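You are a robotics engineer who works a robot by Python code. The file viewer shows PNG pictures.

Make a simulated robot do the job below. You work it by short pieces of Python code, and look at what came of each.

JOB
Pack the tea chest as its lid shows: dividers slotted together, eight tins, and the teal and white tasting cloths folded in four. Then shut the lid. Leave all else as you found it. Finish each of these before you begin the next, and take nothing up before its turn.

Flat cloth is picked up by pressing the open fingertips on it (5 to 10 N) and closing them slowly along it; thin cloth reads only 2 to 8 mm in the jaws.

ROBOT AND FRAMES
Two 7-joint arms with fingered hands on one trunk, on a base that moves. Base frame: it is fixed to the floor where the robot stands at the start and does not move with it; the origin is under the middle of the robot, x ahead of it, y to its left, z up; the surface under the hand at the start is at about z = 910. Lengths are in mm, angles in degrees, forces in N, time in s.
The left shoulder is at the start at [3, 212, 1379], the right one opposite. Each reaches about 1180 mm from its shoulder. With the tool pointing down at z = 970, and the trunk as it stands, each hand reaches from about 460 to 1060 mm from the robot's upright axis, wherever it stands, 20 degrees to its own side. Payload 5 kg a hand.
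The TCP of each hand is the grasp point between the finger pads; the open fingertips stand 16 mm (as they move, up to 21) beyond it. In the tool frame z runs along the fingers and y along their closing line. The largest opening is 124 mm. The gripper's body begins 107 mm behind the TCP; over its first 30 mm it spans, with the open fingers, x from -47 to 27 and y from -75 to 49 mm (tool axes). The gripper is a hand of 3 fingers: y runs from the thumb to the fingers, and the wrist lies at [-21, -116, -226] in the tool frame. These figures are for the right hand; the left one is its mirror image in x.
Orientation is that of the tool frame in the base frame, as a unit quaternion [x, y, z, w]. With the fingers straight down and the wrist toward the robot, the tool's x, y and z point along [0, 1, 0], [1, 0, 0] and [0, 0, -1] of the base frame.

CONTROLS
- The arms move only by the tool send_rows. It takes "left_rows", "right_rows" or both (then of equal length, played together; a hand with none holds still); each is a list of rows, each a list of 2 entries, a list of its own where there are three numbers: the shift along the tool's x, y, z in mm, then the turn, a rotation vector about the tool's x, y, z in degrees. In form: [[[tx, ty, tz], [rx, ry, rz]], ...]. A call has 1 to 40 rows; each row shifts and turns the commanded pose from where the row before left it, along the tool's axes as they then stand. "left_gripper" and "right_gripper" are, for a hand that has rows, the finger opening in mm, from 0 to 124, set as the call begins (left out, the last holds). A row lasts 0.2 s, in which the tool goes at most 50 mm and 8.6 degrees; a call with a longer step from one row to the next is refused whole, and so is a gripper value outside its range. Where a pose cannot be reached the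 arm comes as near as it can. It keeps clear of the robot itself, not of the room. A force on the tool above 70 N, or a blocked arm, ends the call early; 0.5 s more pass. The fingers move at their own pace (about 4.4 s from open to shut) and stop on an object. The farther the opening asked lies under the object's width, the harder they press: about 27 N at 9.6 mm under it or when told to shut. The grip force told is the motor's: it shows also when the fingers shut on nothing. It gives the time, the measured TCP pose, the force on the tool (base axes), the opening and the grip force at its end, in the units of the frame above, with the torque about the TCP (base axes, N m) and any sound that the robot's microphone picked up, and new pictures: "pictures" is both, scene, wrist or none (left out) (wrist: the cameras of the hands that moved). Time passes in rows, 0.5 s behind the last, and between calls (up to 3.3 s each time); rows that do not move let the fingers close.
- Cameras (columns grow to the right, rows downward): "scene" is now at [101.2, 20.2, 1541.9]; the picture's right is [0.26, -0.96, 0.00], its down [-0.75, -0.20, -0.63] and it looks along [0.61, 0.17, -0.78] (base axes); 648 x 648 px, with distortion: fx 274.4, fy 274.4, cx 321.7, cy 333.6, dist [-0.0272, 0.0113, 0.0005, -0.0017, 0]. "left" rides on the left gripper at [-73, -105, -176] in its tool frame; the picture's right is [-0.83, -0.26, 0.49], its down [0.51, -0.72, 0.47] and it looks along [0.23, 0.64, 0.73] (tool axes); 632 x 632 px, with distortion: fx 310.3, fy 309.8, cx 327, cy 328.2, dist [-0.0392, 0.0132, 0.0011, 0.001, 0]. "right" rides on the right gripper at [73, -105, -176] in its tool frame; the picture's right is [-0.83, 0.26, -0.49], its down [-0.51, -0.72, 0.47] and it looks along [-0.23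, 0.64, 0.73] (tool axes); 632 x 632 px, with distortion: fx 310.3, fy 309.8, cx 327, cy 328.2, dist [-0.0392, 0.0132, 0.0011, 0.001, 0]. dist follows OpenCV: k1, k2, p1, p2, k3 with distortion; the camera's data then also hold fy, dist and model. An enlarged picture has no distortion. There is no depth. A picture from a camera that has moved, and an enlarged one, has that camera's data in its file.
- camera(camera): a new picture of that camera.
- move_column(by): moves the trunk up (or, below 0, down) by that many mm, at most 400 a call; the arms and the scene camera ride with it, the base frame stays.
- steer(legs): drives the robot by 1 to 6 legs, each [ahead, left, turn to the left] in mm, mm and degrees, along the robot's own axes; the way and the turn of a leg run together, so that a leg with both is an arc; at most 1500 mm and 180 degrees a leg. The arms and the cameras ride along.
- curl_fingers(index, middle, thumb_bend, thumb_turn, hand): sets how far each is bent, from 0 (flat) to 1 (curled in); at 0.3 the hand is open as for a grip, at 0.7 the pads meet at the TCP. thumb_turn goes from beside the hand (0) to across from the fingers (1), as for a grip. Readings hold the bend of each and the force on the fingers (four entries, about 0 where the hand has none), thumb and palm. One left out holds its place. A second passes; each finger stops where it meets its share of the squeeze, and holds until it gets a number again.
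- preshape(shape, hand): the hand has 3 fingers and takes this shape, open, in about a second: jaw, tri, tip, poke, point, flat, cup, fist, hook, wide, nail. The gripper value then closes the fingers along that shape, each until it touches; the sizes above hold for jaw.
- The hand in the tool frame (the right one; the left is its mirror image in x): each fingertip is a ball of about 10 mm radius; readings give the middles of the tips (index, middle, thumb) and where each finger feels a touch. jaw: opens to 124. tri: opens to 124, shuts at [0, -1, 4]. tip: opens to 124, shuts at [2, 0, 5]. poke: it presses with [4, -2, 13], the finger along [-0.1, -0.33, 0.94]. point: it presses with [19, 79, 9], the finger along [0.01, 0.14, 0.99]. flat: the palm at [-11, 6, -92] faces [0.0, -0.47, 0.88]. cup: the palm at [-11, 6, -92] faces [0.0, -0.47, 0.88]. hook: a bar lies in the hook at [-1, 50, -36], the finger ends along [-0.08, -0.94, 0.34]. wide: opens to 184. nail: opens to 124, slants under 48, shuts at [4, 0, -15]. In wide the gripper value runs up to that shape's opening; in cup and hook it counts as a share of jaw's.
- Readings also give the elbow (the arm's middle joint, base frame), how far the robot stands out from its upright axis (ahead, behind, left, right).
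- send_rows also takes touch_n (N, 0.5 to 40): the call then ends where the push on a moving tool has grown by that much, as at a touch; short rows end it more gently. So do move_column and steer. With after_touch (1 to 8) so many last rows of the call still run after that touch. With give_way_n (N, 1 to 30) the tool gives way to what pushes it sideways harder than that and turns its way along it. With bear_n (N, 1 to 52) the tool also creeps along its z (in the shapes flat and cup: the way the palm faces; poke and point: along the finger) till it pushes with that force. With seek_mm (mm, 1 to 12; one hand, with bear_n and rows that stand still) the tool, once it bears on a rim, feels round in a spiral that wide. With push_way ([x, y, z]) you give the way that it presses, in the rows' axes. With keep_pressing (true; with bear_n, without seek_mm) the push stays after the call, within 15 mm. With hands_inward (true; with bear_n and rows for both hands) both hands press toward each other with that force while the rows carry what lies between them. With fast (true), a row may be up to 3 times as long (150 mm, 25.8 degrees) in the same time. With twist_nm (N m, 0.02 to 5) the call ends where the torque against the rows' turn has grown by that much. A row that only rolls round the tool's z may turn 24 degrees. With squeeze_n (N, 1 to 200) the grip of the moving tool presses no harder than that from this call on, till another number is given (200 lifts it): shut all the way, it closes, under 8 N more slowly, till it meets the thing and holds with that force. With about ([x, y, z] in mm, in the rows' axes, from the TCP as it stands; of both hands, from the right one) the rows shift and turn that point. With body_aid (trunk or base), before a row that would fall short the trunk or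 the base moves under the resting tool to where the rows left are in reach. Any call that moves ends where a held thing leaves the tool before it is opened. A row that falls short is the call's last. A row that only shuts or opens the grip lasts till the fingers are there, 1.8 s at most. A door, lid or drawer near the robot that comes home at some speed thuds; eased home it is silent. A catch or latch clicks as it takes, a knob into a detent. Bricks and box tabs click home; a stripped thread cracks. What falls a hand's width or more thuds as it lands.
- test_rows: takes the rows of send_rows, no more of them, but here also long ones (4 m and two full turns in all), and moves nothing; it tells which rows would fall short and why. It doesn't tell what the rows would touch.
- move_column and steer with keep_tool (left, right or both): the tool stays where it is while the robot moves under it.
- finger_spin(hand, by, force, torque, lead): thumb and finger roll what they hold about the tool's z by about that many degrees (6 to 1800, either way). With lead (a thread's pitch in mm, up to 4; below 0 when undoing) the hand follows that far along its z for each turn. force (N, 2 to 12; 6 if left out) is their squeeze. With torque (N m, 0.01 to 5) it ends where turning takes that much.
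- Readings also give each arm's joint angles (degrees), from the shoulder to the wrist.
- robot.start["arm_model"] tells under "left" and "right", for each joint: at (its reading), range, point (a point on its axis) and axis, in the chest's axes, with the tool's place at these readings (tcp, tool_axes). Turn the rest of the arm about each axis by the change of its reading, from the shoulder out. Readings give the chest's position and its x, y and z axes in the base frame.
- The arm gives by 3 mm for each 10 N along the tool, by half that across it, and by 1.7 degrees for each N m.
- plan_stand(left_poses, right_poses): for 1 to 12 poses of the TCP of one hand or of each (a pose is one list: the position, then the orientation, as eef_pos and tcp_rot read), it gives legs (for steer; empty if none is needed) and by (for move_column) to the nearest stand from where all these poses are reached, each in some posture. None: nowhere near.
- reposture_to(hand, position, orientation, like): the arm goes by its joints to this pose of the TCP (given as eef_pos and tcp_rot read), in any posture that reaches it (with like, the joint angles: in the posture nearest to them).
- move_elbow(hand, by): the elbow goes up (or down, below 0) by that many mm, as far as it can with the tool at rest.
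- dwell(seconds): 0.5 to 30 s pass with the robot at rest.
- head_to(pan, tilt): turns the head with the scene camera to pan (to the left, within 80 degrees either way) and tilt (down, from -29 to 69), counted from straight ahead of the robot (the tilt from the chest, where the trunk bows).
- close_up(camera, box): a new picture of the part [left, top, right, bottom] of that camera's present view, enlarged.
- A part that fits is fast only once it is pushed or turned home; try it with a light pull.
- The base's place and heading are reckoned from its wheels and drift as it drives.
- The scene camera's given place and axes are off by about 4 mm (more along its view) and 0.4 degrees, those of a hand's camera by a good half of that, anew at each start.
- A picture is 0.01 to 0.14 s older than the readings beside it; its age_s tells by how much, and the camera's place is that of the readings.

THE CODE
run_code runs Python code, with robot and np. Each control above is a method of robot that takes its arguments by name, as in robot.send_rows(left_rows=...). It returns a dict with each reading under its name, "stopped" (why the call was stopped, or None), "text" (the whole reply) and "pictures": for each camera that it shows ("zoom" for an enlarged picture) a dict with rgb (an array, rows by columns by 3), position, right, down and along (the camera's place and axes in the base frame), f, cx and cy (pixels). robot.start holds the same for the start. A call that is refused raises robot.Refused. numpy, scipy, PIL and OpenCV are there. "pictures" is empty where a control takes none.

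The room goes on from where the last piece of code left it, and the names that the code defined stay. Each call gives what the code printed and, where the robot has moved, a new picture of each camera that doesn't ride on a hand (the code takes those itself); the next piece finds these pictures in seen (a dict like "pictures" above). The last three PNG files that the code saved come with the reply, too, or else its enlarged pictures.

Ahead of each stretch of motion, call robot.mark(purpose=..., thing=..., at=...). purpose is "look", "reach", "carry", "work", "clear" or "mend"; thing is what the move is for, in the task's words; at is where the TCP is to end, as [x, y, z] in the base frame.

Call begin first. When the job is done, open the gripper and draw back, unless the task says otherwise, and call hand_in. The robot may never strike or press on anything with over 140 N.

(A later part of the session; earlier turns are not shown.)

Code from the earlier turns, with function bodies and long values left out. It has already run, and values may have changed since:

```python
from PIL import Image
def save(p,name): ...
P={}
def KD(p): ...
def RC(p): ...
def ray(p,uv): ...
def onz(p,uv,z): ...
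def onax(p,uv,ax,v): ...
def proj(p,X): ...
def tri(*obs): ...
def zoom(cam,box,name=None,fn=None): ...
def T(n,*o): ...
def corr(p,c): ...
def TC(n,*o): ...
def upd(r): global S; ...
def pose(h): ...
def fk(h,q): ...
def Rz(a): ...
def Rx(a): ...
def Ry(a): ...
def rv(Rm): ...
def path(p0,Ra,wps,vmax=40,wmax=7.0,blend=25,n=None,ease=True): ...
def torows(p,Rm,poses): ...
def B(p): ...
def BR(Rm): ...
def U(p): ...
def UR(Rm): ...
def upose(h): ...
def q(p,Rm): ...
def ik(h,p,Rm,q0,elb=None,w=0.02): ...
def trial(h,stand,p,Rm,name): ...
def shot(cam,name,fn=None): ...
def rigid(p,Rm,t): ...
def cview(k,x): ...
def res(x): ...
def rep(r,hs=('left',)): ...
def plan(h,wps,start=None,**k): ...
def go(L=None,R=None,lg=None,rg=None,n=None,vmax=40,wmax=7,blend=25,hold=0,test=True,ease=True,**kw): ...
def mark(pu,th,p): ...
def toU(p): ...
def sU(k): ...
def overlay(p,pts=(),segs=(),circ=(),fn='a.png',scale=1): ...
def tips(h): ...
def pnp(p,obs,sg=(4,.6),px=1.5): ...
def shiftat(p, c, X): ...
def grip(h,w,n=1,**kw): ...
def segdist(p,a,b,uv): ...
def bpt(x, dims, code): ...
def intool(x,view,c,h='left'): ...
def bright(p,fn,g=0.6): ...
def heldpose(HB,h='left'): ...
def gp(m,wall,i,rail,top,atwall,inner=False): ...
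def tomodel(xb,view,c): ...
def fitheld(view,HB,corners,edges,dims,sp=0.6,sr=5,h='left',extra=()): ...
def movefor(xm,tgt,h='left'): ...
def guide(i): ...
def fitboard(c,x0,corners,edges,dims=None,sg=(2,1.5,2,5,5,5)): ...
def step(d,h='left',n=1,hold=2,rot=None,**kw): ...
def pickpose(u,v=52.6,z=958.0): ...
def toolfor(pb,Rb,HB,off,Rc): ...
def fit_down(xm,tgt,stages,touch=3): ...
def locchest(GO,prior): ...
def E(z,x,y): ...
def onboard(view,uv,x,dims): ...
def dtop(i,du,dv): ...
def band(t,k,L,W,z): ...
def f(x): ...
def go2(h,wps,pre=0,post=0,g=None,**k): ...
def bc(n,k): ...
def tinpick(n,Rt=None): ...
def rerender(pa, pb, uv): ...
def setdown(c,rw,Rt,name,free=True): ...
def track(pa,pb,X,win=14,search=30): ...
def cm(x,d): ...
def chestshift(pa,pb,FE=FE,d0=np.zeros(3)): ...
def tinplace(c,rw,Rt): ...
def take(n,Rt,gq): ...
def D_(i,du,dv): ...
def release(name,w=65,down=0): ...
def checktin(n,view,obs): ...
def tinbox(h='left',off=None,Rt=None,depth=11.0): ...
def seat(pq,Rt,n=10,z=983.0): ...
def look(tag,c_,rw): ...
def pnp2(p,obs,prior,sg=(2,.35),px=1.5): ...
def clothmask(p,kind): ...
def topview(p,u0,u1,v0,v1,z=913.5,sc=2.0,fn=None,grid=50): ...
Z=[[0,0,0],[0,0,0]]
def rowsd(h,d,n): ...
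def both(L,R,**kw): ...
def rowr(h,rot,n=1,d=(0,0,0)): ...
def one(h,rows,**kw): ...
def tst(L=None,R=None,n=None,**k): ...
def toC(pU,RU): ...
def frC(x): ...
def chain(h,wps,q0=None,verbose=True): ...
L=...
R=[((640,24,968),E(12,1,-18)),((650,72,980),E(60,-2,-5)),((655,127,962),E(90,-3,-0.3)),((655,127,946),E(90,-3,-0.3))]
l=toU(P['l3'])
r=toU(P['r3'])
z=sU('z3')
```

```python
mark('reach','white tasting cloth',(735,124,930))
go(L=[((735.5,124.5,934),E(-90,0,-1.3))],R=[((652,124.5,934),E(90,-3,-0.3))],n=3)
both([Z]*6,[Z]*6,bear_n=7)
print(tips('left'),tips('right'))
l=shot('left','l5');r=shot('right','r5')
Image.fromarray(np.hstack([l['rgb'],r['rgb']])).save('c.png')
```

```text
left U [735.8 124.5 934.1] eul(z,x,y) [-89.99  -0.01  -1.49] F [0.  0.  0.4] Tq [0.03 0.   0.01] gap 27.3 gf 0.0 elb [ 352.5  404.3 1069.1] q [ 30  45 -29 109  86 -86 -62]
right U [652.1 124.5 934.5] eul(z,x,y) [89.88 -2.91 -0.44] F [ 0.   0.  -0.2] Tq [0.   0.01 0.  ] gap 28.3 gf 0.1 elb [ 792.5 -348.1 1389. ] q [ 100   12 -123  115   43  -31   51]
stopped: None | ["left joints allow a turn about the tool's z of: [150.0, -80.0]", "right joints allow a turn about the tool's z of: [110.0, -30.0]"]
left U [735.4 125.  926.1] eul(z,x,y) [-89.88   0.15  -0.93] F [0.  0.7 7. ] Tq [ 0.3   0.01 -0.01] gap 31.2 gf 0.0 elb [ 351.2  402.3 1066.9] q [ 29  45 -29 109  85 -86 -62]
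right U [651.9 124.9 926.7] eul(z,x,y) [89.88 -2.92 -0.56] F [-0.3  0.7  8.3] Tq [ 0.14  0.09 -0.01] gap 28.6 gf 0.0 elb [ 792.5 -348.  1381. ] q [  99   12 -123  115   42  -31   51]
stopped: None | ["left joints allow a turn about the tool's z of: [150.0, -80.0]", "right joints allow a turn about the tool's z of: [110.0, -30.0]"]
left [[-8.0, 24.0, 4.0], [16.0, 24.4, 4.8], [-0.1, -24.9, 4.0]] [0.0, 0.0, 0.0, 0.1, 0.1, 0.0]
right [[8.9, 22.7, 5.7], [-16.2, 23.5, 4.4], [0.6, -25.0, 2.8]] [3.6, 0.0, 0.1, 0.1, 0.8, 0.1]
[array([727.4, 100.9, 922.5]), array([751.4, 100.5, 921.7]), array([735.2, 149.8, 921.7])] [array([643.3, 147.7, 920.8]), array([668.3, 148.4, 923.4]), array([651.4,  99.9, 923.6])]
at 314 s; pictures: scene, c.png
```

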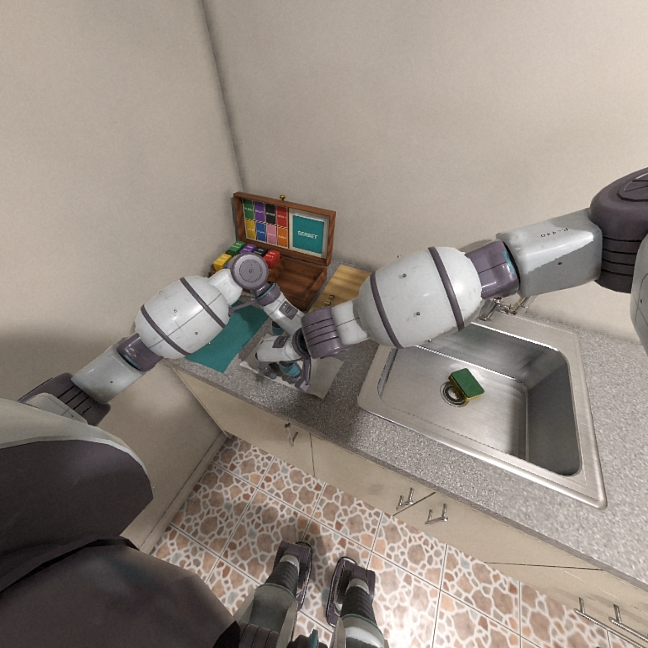

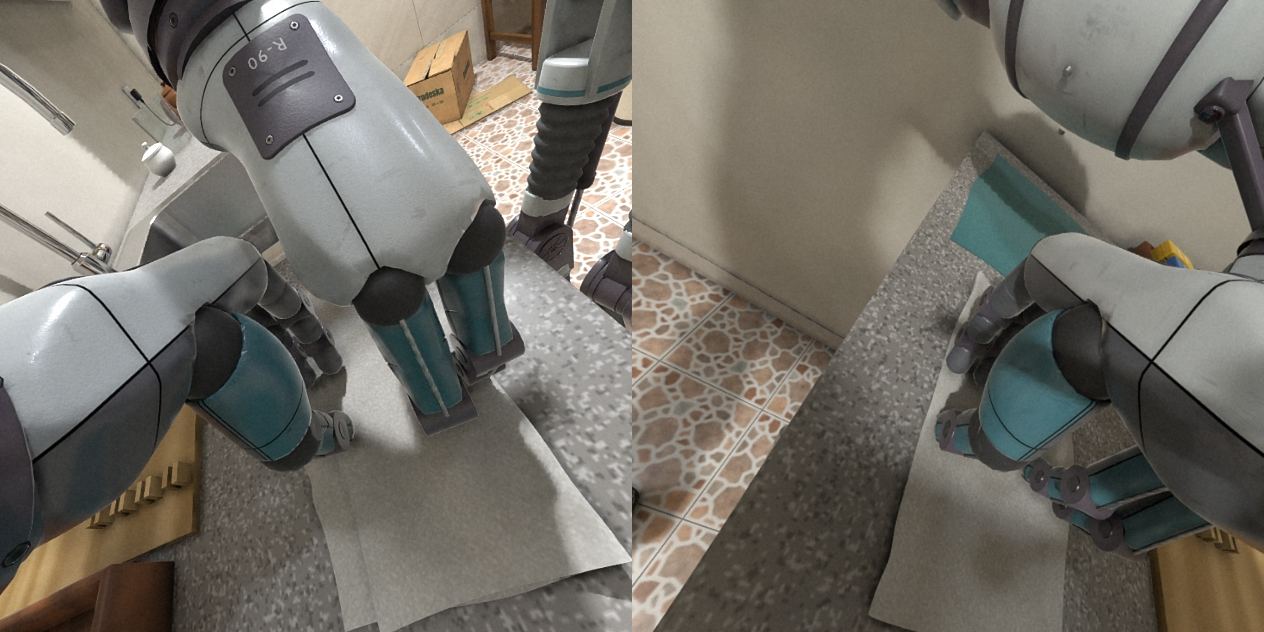

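```python
mark('work','white tasting cloth',(735,124,926))
both(rowr('left',(1.6,0,0),2)+[Z]*2,rowr('right',(1.2,0.8,0),2)+[Z]*2,bear_n=7)
print(tips('left'),tips('right'))
```

```text
left U [735.6 123.6 925.5] eul(z,x,y) [-89.77  -0.07   0.47] F [-0.1 -0.3  4.7] Tq [ 0.13  0.04 -0.01] gap 24.4 gf 1.6 elb [ 354.2  402.9 1068.2] q [ 30  44 -30 109  84 -86 -61]
right U [652.1 124.3 927.5] eul(z,x,y) [89.98 -2.17 -1.2 ] F [-0.4 -0.5  7.7] Tq [-0.24  0.01 -0.03] gap 28.1 gf 0.1 elb [ 792.5 -353.4 1379. ] q [  99   12 -123  115   42  -30   50]
stopped: None | ["left joints allow a turn about the tool's z of: [150.0, -90.0]", "right joints allow a turn about the tool's z of: [110.0, -30.0]"]
left [[-9.4, 20.9, 4.4], [15.5, 21.2, 5.4], [-1.9, -20.5, 2.8]] [0.0, 0.1, 0.0, 0.1, 0.0, 0.1]
right [[8.9, 22.7, 5.7], [-16.2, 23.5, 4.4], [0.4, -23.8, 3.1]] [0.0, 0.0, 0.0, 0.0, 4.6, 0.0]
[array([726.2, 102.7, 920.9]), array([751.1, 102.5, 919.9]), array([733.6, 144.1, 922.9])] [array([643.4, 147.1, 921.9]), array([668.4, 147.9, 924.2]), array([651.8, 100.5, 923.9])]
at 316 s; pictures: scene
```

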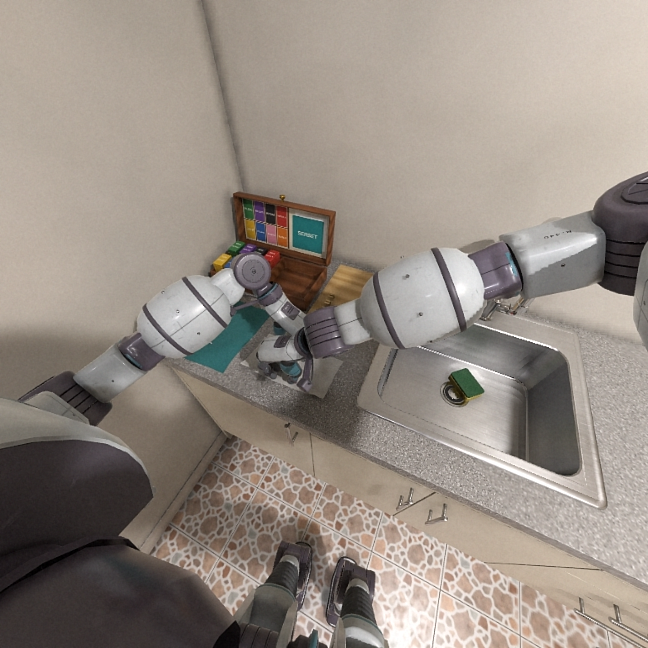

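```python
both(rowr('left',(0.6,0,0),1)+[Z]*3,rowr('right',(-0.6,0,0),1)+[Z]*3,bear_n=8)
print(tips('left'),tips('right'))
a=zoom('left',[260,320,400,460],'zl');b=zoom('right',[270,320,470,520],'zr')
Image.fromarray(np.hstack([a['rgb'],b['rgb']])).point(lambda x:min(255,x*1.6)).save('a.png')
```

```text
left U [735.6 123.5 925.2] eul(z,x,y) [-89.77   0.19   0.9 ] F [-0.5 -1.4  9. ] Tq [-0.01  0.06 -0.02] gap 26.4 gf 0.2 elb [ 354.2  402.9 1068.2] q [ 30  44 -30 109  83 -86 -61]
right U [652.  124.6 926.6] eul(z,x,y) [89.99 -2.36 -0.72] F [-0.5  0.1  9.3] Tq [-0.16  0.02 -0.04] gap 29.5 gf 0.1 elb [ 792.2 -350.1 1381. ] q [  99   12 -123  115   42  -30   50]
stopped: None | ["left joints allow a turn about the tool's z of: [150.0, -80.0]", "right joints allow a turn about the tool's z of: [110.0, -30.0]"]
left [[-9.4, 20.9, 4.4], [16.4, 20.4, 3.7], [-0.7, -20.9, 2.6]] [0.1, 0.1, 0.0, 0.1, 0.1, 0.0]
right [[8.9, 22.7, 5.7], [-16.2, 23.5, 4.4], [-0.4, -24.7, 3.0]] [0.1, 0.1, 0.0, 0.1, 5.4, 0.0]
[array([726.3, 102.6, 920.4]), array([752.1, 103.2, 921.2]), array([734.9, 144.4, 922.9])] [array([643.3, 147.4, 920.8]), array([668.4, 148.1, 923.2]), array([652.5,  99.9, 923.3])]
at 317 s; pictures: scene, a.png
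```

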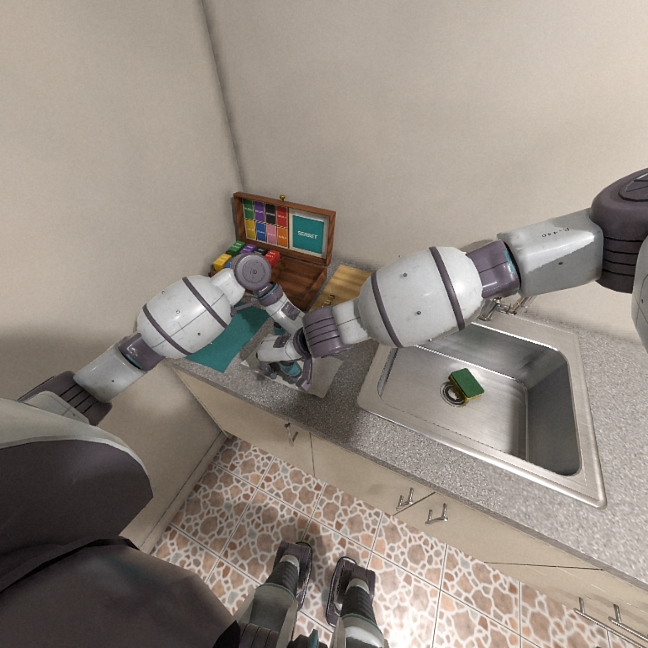

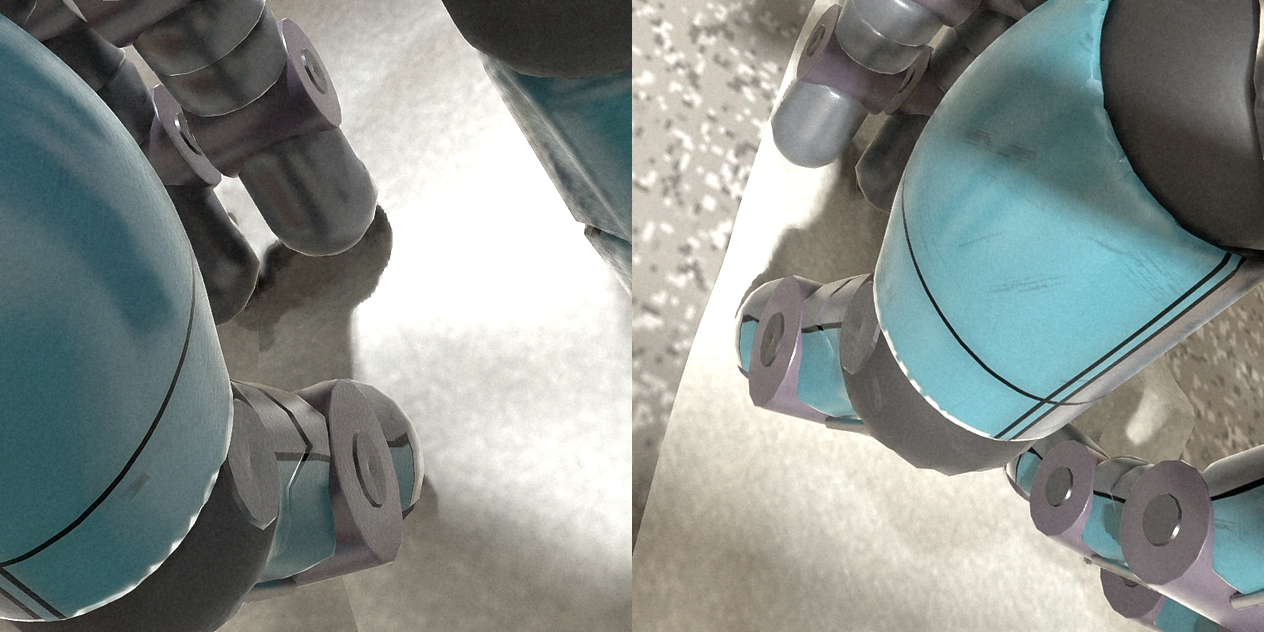

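```python
both([Z]*10,rowr('right',(-0.2,0,0),1)+[Z]*9,bear_n=7,left_gripper=0,right_gripper=0,squeeze_n=18)
print(tips('left'),tips('right'))
l=shot('left','l6');r=shot('right','r6')
Image.fromarray(np.hstack([l['rgb'],r['rgb']])).save('c.png')
a=zoom('left',[260,320,460,520],'zl');b=zoom('right',[270,320,470,520],'zr')
Image.fromarray(np.hstack([a['rgb'],b['rgb']])).point(lambda x:min(255,x*1.4)).save('a.png')
```

```text
left U [735.2 123.7 924. ] eul(z,x,y) [-89.77   0.09   1.03] F [-2.  -0.3  7.2] Tq [ 0.01  0.05 -0.02] gap 10.5 gf 18.4 elb [ 354.2  402.9 1068.2] q [ 30  44 -30 109  83 -86 -61]
right U [652.4 124.4 926.9] eul(z,x,y) [89.99 -2.37 -0.83] F [ 0.6 -0.4  6.1] Tq [-0.07 -0.01 -0.02] gap 0.0 gf 18.1 elb [ 792.9 -351.5 1380. ] q [  99   12 -123  115   42  -30   50]
stopped: None | ["left joints allow a turn about the tool's z of: [150.0, -90.0]", "right joints allow a turn about the tool's z of: [110.0, -30.0]"]
left [[-8.4, 11.7, 2.7], [16.4, 8.8, 2.7], [-1.3, -5.8, -0.5]] [0.1, 0.0, 0.1, 0.0, 0.1, 0.1]
right [[10.7, 3.3, 5.3], [-15.0, 4.9, 5.2], [-1.4, -12.0, 4.2]] [0.1, 0.1, 0.0, 0.0, 3.4, 0.0]
[array([726.8, 112. , 921.1]), array([751.6, 115. , 921.2]), array([733.8, 129.5, 924.6])] [array([641.9, 127.8, 921.2]), array([667.6, 129.4, 922.4]), array([654. , 112.5, 922.6])]
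at 319 s; pictures: scene, c.png, a.png
```

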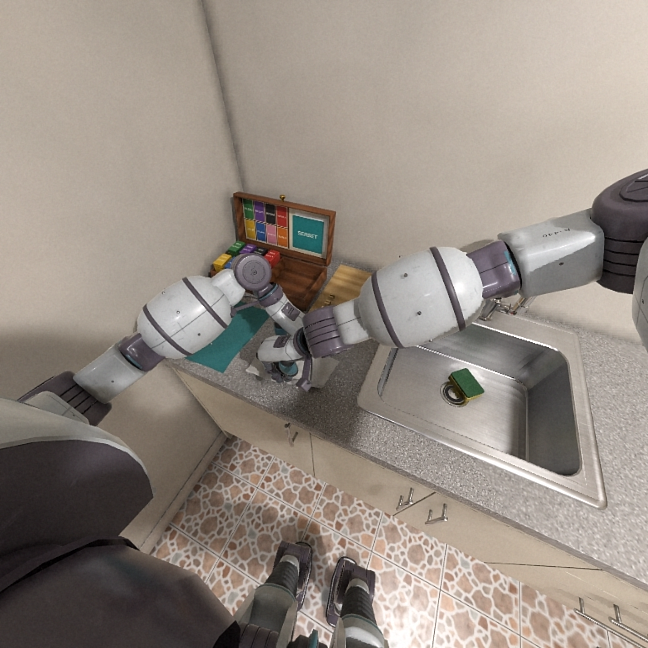

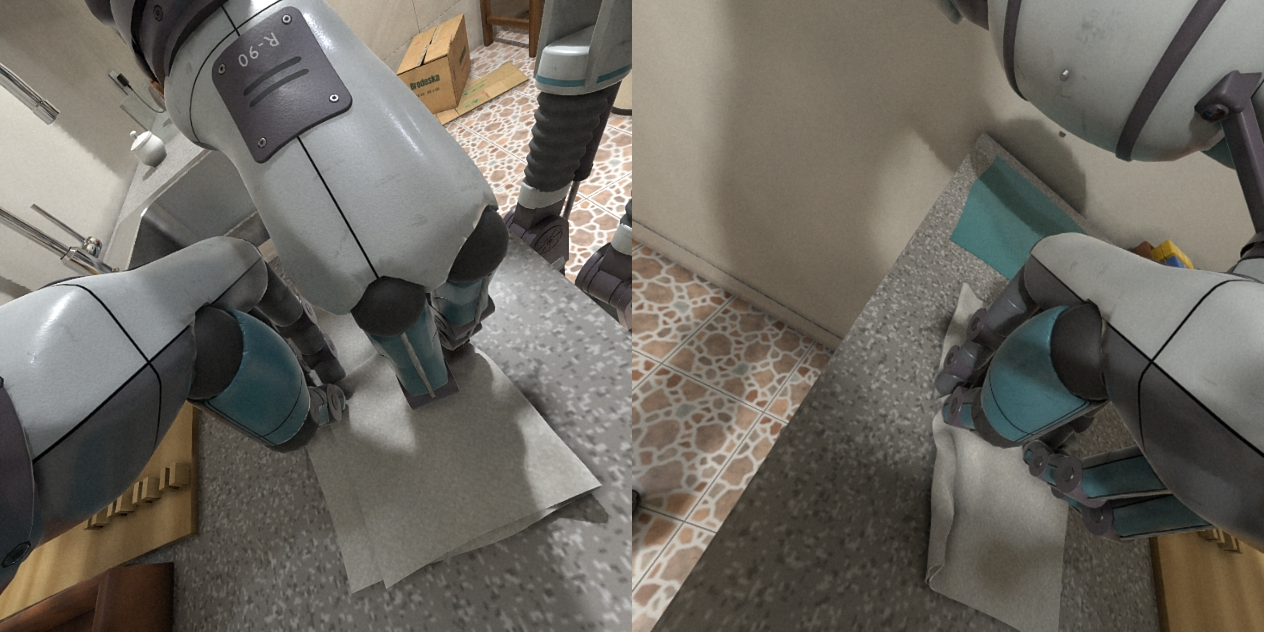

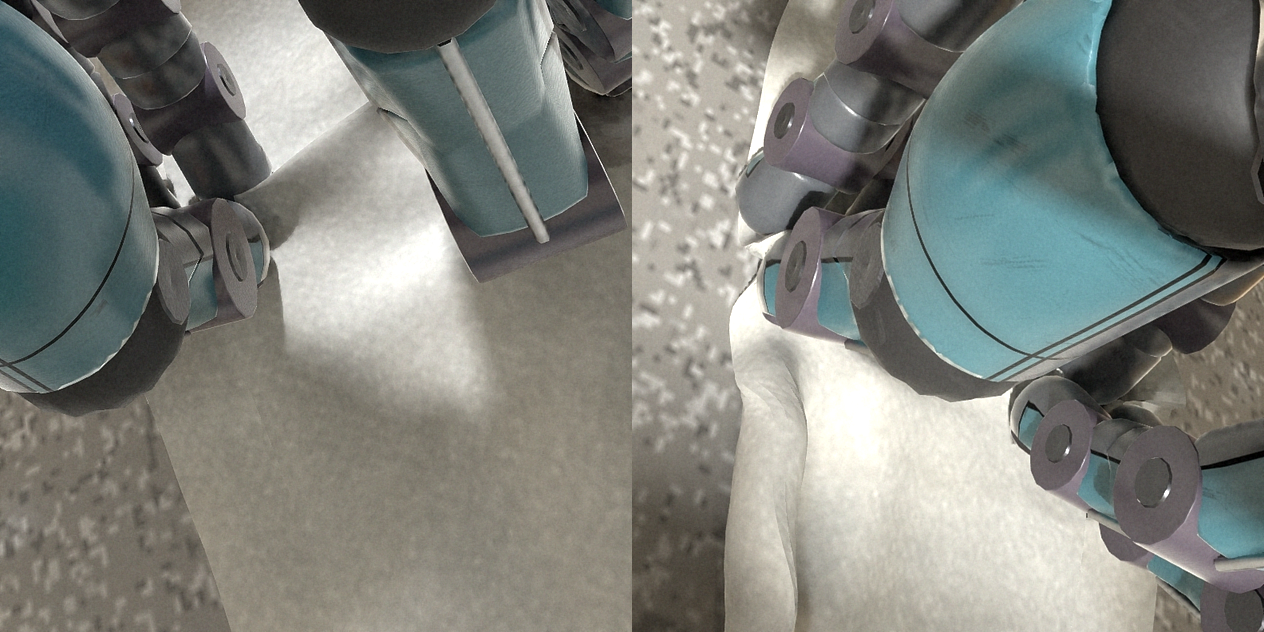

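```python
zoom('scene',[230,320,350,440],'z6','b.png')
l=toU(P['l6']);r=toU(P['r6'])
A=topview(l,610,800,-20,280,z=918,sc=2.5,fn='a.png',grid=25);Bv=topview(r,610,800,-20,280,z=918,sc=2.5,fn='c.png',grid=25)
Image.fromarray(np.vstack([np.array(Image.open('a.png')),np.array(Image.open('c.png'))])).save('a.png')
a=zoom('right',[260,460,432,632],'zr');b=zoom('left',[450,420,632,602],'zl')
Image.fromarray(np.hstack([a['rgb'],b['rgb']])).point(lambda x:min(255,x*1.4)).save('c.png')
```

```text
at 319 s; pictures: b.png, a.png, c.png
```

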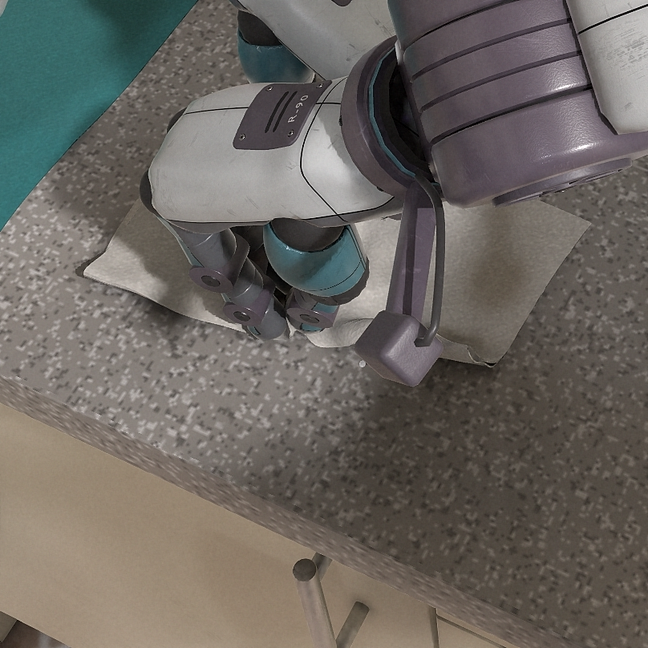

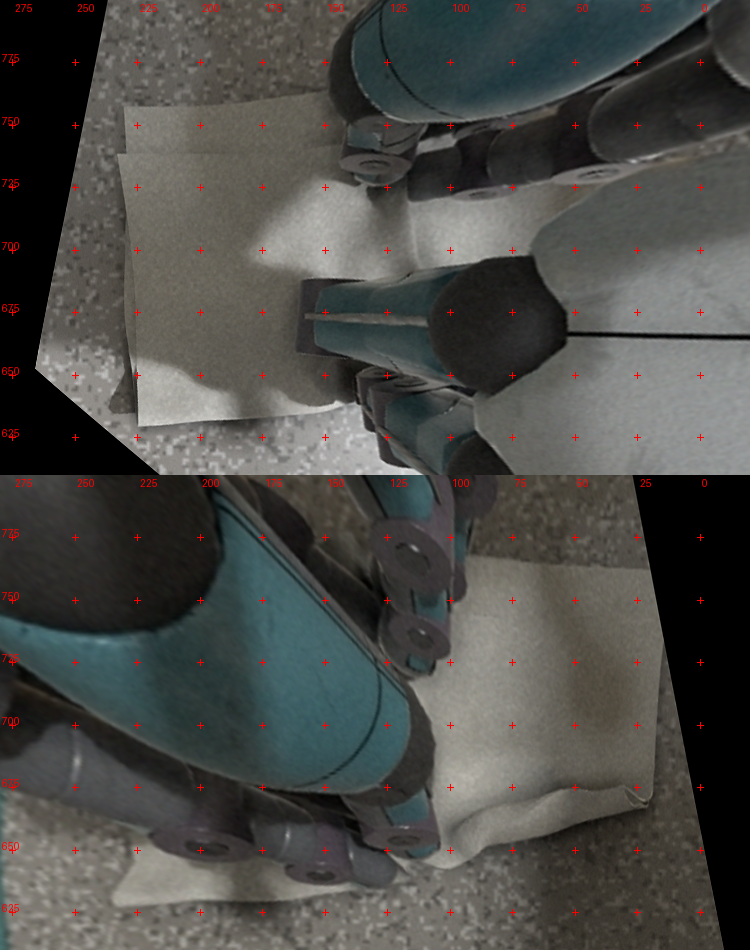

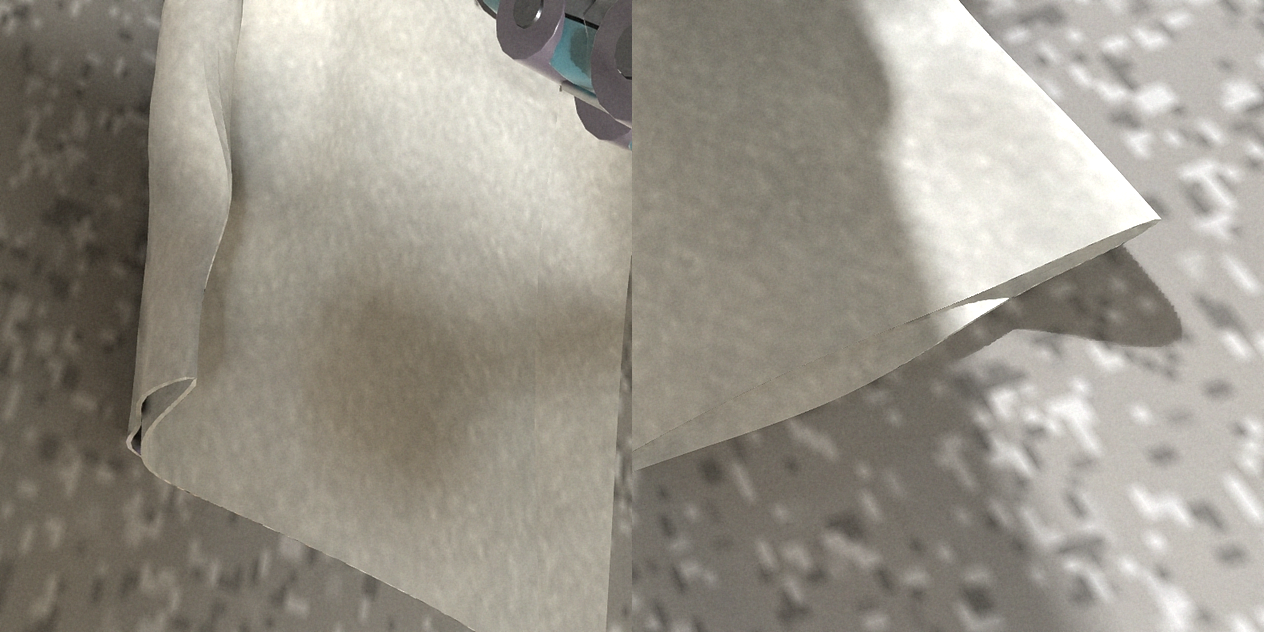

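```python
mark('carry','white tasting cloth',(735,124,1062))
pl,Rl=upose('left');pr,Rr=upose('right')
go(L=[(pl+[0,0,70],Rl)],R=[(pr+[0,0,68],Rr)],vmax=12,hold=1)
l=shot('left','l7');r=shot('right','r7')
Image.fromarray(np.hstack([l['rgb'],r['rgb']])).save('c.png')
zoom('scene',[220,300,360,440],'z7','b.png')
```

```text
left U [735.5 124.6 991.8] eul(z,x,y) [-89.77   0.21   1.13] F [-1.1 -0.2  0.4] Tq [ 0.04  0.03 -0.02] gap 5.8 gf 18.2 elb [ 371.5  414.  1088. ] q [ 34  46 -28 113  87 -90 -55]
right U [653.4 124.8 991.9] eul(z,x,y) [89.99 -2.37 -0.83] F [ 1.3  0.3 -0.4] Tq [0.   0.02 0.01] gap 0.0 gf 18.6 elb [ 788.5 -353.6 1445.2] q [ 106   12 -122  118   49  -29   50]
stopped: None | ["left joints allow a turn about the tool's z of: [150.0, -80.0]", "right joints allow a turn about the tool's z of: [110.0, -20.0]"]
at 323 s; pictures: scene, c.png, b.png
```

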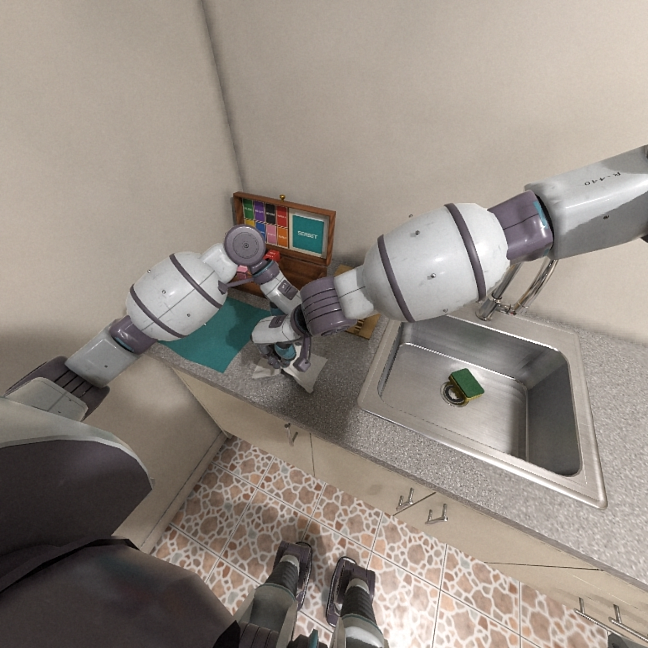

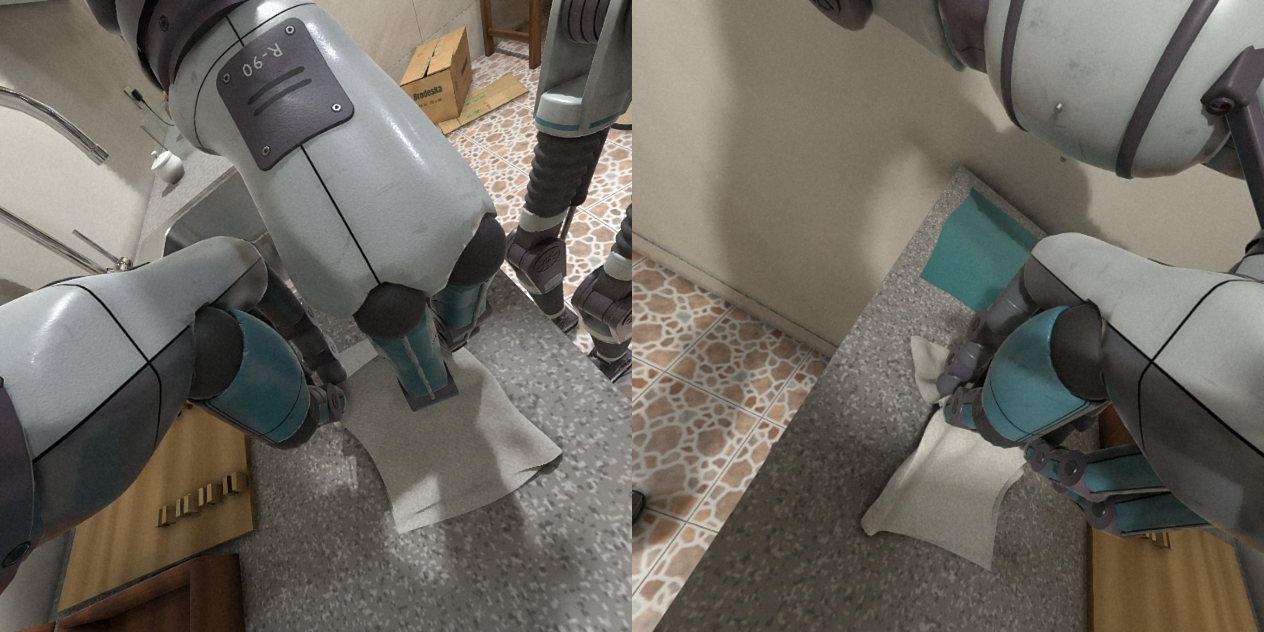

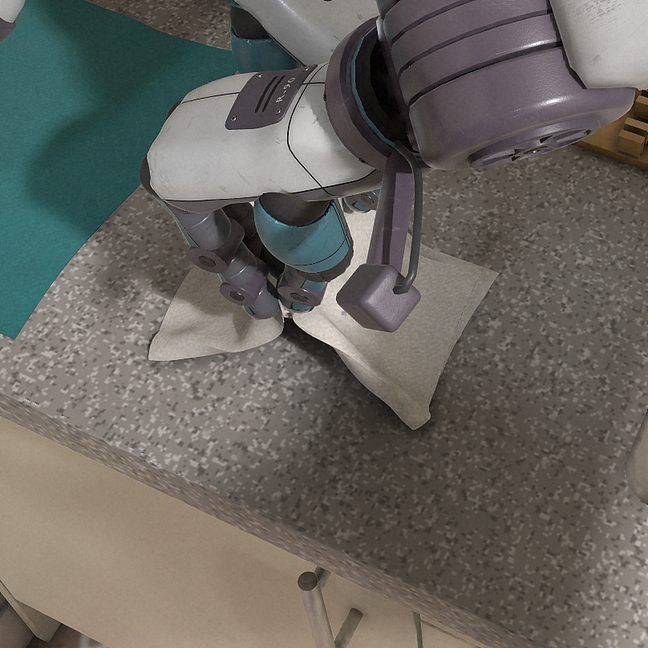

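```python
mark('carry','white tasting cloth',(790,135,1108))
L=[((737,125,1062),E(-90,0.2,1)),((792,140,1108),E(-90,2,0))]
R=[((653,125,1062),E(90,-2.4,-0.8)),((708,140,1108),E(90,-4.4,0))]
go(L=L,R=R,vmax=20,blend=25,hold=2)
l=shot('left','l8');r=shot('right','r8')
Image.fromarray(np.hstack([l['rgb'],r['rgb']])).save('c.png')
zoom('scene',[220,270,360,410],'z8','b.png')
```

```text
left U [ 791.5  139.8 1108.6] eul(z,x,y) [-90.35   1.72  -0.03] F [-3.4 -0.5  0.5] Tq [ 0.07 -0.03  0.  ] gap 5.8 gf 17.6 elb [ 446.9  410.3 1128. ] q [ 48  43 -27 108  93 -98 -52]
right U [ 707.5  140.7 1108.8] eul(z,x,y) [90.12 -4.25  0.02] F [ 2.9  0.2 -0.5] Tq [ 0.03 -0.02  0.  ] gap 0.0 gf 18.0 elb [ 766.2 -365.  1538.8] q [ 118   13 -118  115   78  -28   29]
stopped: None | ["left joints allow a turn about the tool's z of: [140.0, -80.0]", "right joints allow a turn about the tool's z of: [110.0, 0.0]"]
at 327 s; pictures: scene, c.png, b.png
```

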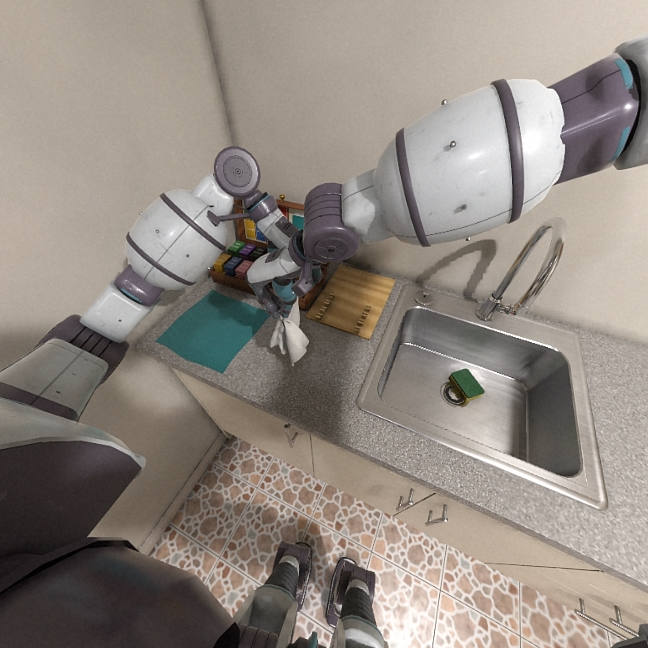

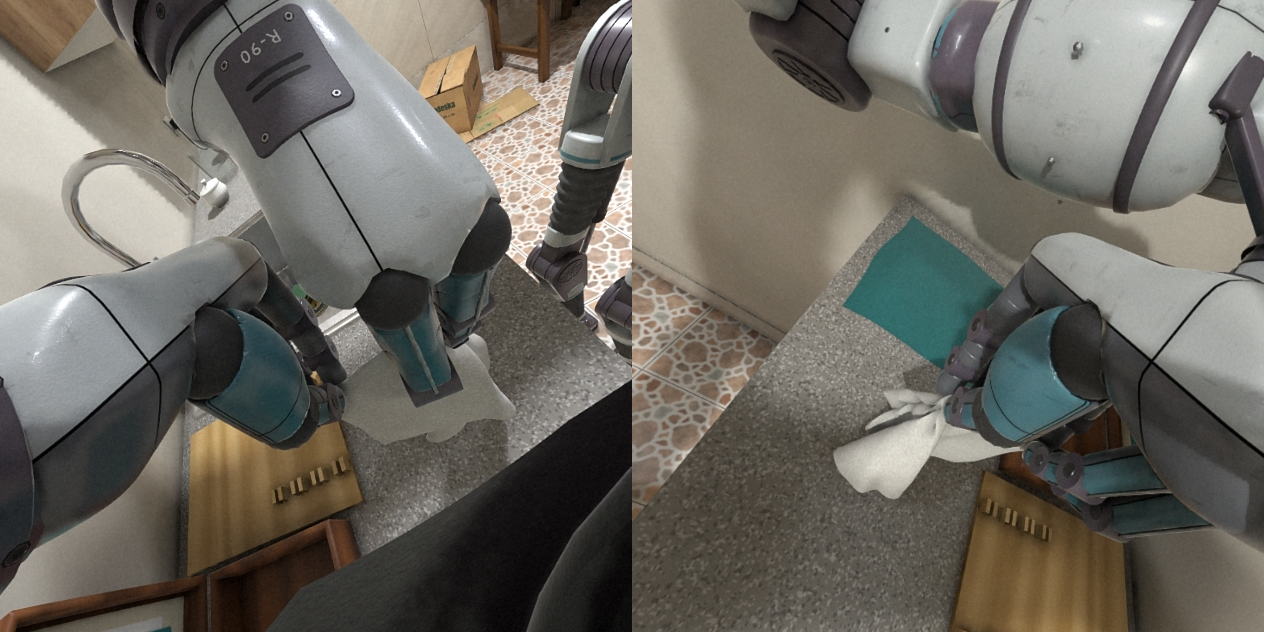

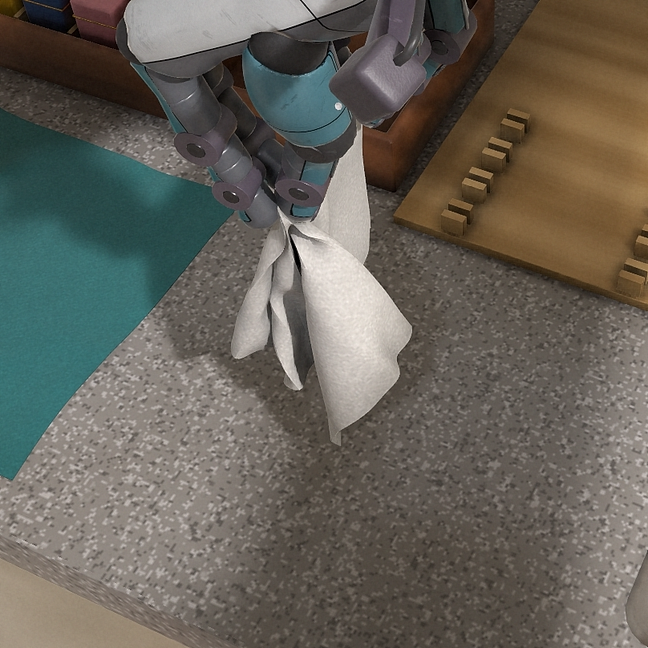

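```python
a=zoom('right',[180,340,400,560],'zr8');b=zoom('left',[320,290,540,510],'zl8')
Image.fromarray(np.hstack([a['rgb'],b['rgb']])).point(lambda x:min(255,x*1.2)).save('a.png')
zoom('scene',[255,300,325,370],'z8b','b.png')
```

```text
at 327 s; pictures: a.png, b.png
```

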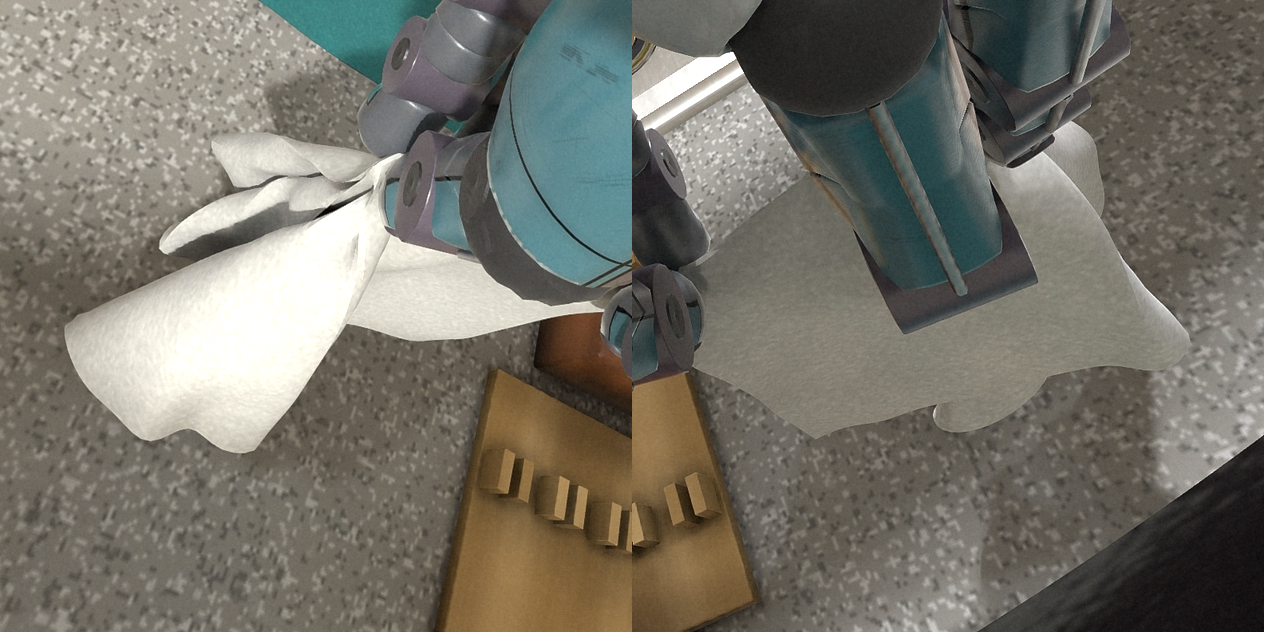

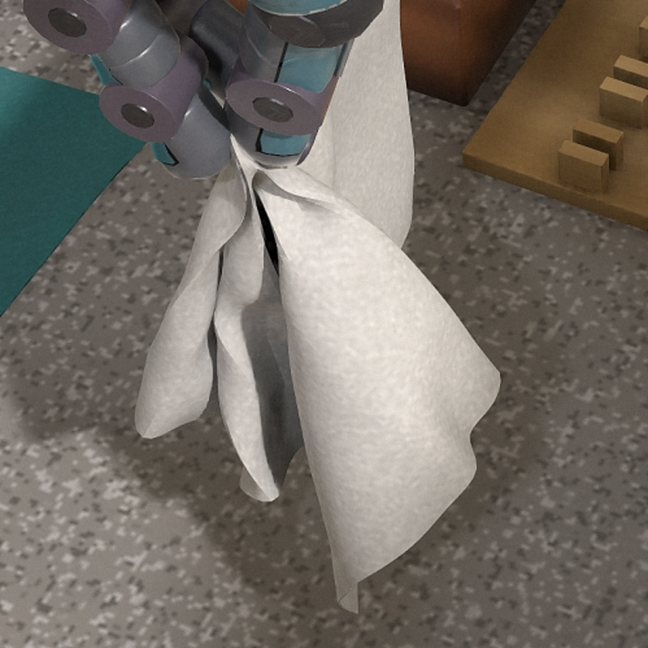

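```python
z=sU('z8b');r=toU(P['zr8']);l=toU(P['zl8'])
for nm,a,b in[('R flute far',(500,380),(245,452)),('R flute mid',(475,470),(148,440)),('R corner',(357,585),(65,325)),('mid lobe',(265,497),(162,250)),('left lobe',(145,435),(212,140)),('far R',(410,235),(420,340))]:
    print(nm,tri((z,a),(r,b)))
print('left lobe',tri((z,(145,435)),(l,(1188-632,345))))
for nm,uv in[('L farcorner',(815-632,437)),('L lobe2',(945-632,425))]:
    for zz in(1000,980,960):print(nm,onz(l,uv,zz))
for zz in(1000,980,960,940):print('tip',onz(z,(357,612),zz))
print(tips('left'),tips('right'))
```

```text
R flute far (array([ 728.1,   82. , 1013.1]), array([0.2, 0.2]))
R flute mid (array([ 700.7,   75.6, 1011.1]), array([0.3, 0.3]))
R corner (array([670.2,  97. , 986. ]), array([0.7, 0.7]))
mid lobe (array([687. , 132.3, 982.6]), array([1.2, 1.2]))
left lobe (array([683.1, 167. , 996.4]), array([0.4, 0.4]))
far R (array([812.6, 158.4, 945.8]), array([0.2, 0.2]))
left lobe (array([688.4, 172.6, 985.8]), array([1., 1.]))
L farcorner [ 799.1  153.7 1000. ]
L farcorner [805.  147.2 980. ]
L farcorner [811.  140.7 960. ]
L lobe2 [ 759.4  167.8 1000. ]
L lobe2 [762.6 162.3 980. ]
L lobe2 [765.7 156.8 960. ]
tip [ 655.9   87.1 1000. ]
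tip [666.4  94.7 980. ]
tip [676.8 102.3 960. ]
tip [687.3 109.8 940. ]
[array([ 783.5,  128.3, 1104.1]), array([ 806.2,  133.3, 1105.8]), array([ 790.7,  146.1, 1107.3])] [array([ 697.5,  144.4, 1103.3]), array([ 723. ,  146.8, 1105.1]), array([ 711. ,  129.4, 1104.8])]
at 327 s; pictures: none, as the robot has not moved
```

```python
def crop(p,box,s=632,g=1.3):
    return np.clip(np.array(Image.fromarray(p['rgb']).crop(box).resize((s,s),Image.LANCZOS))*g,0,255).astype(np.uint8)
Image.fromarray(np.hstack([crop(P['l7'],(320,320,580,580)),crop(P['r7'],(200,340,440,580))])).save('a.png')
a=zoom('left',[320,360,420,460],'zl9');b=zoom('right',[290,400,410,520],'zr9')
Image.fromarray(np.hstack([a['rgb'],b['rgb']])).point(lambda x:min(255,x*1.4)).save('b.png')
zoom('scene',[266,325,314,373],'z9','c.png')
```

```text
at 327 s; pictures: a.png, b.png, c.png
```

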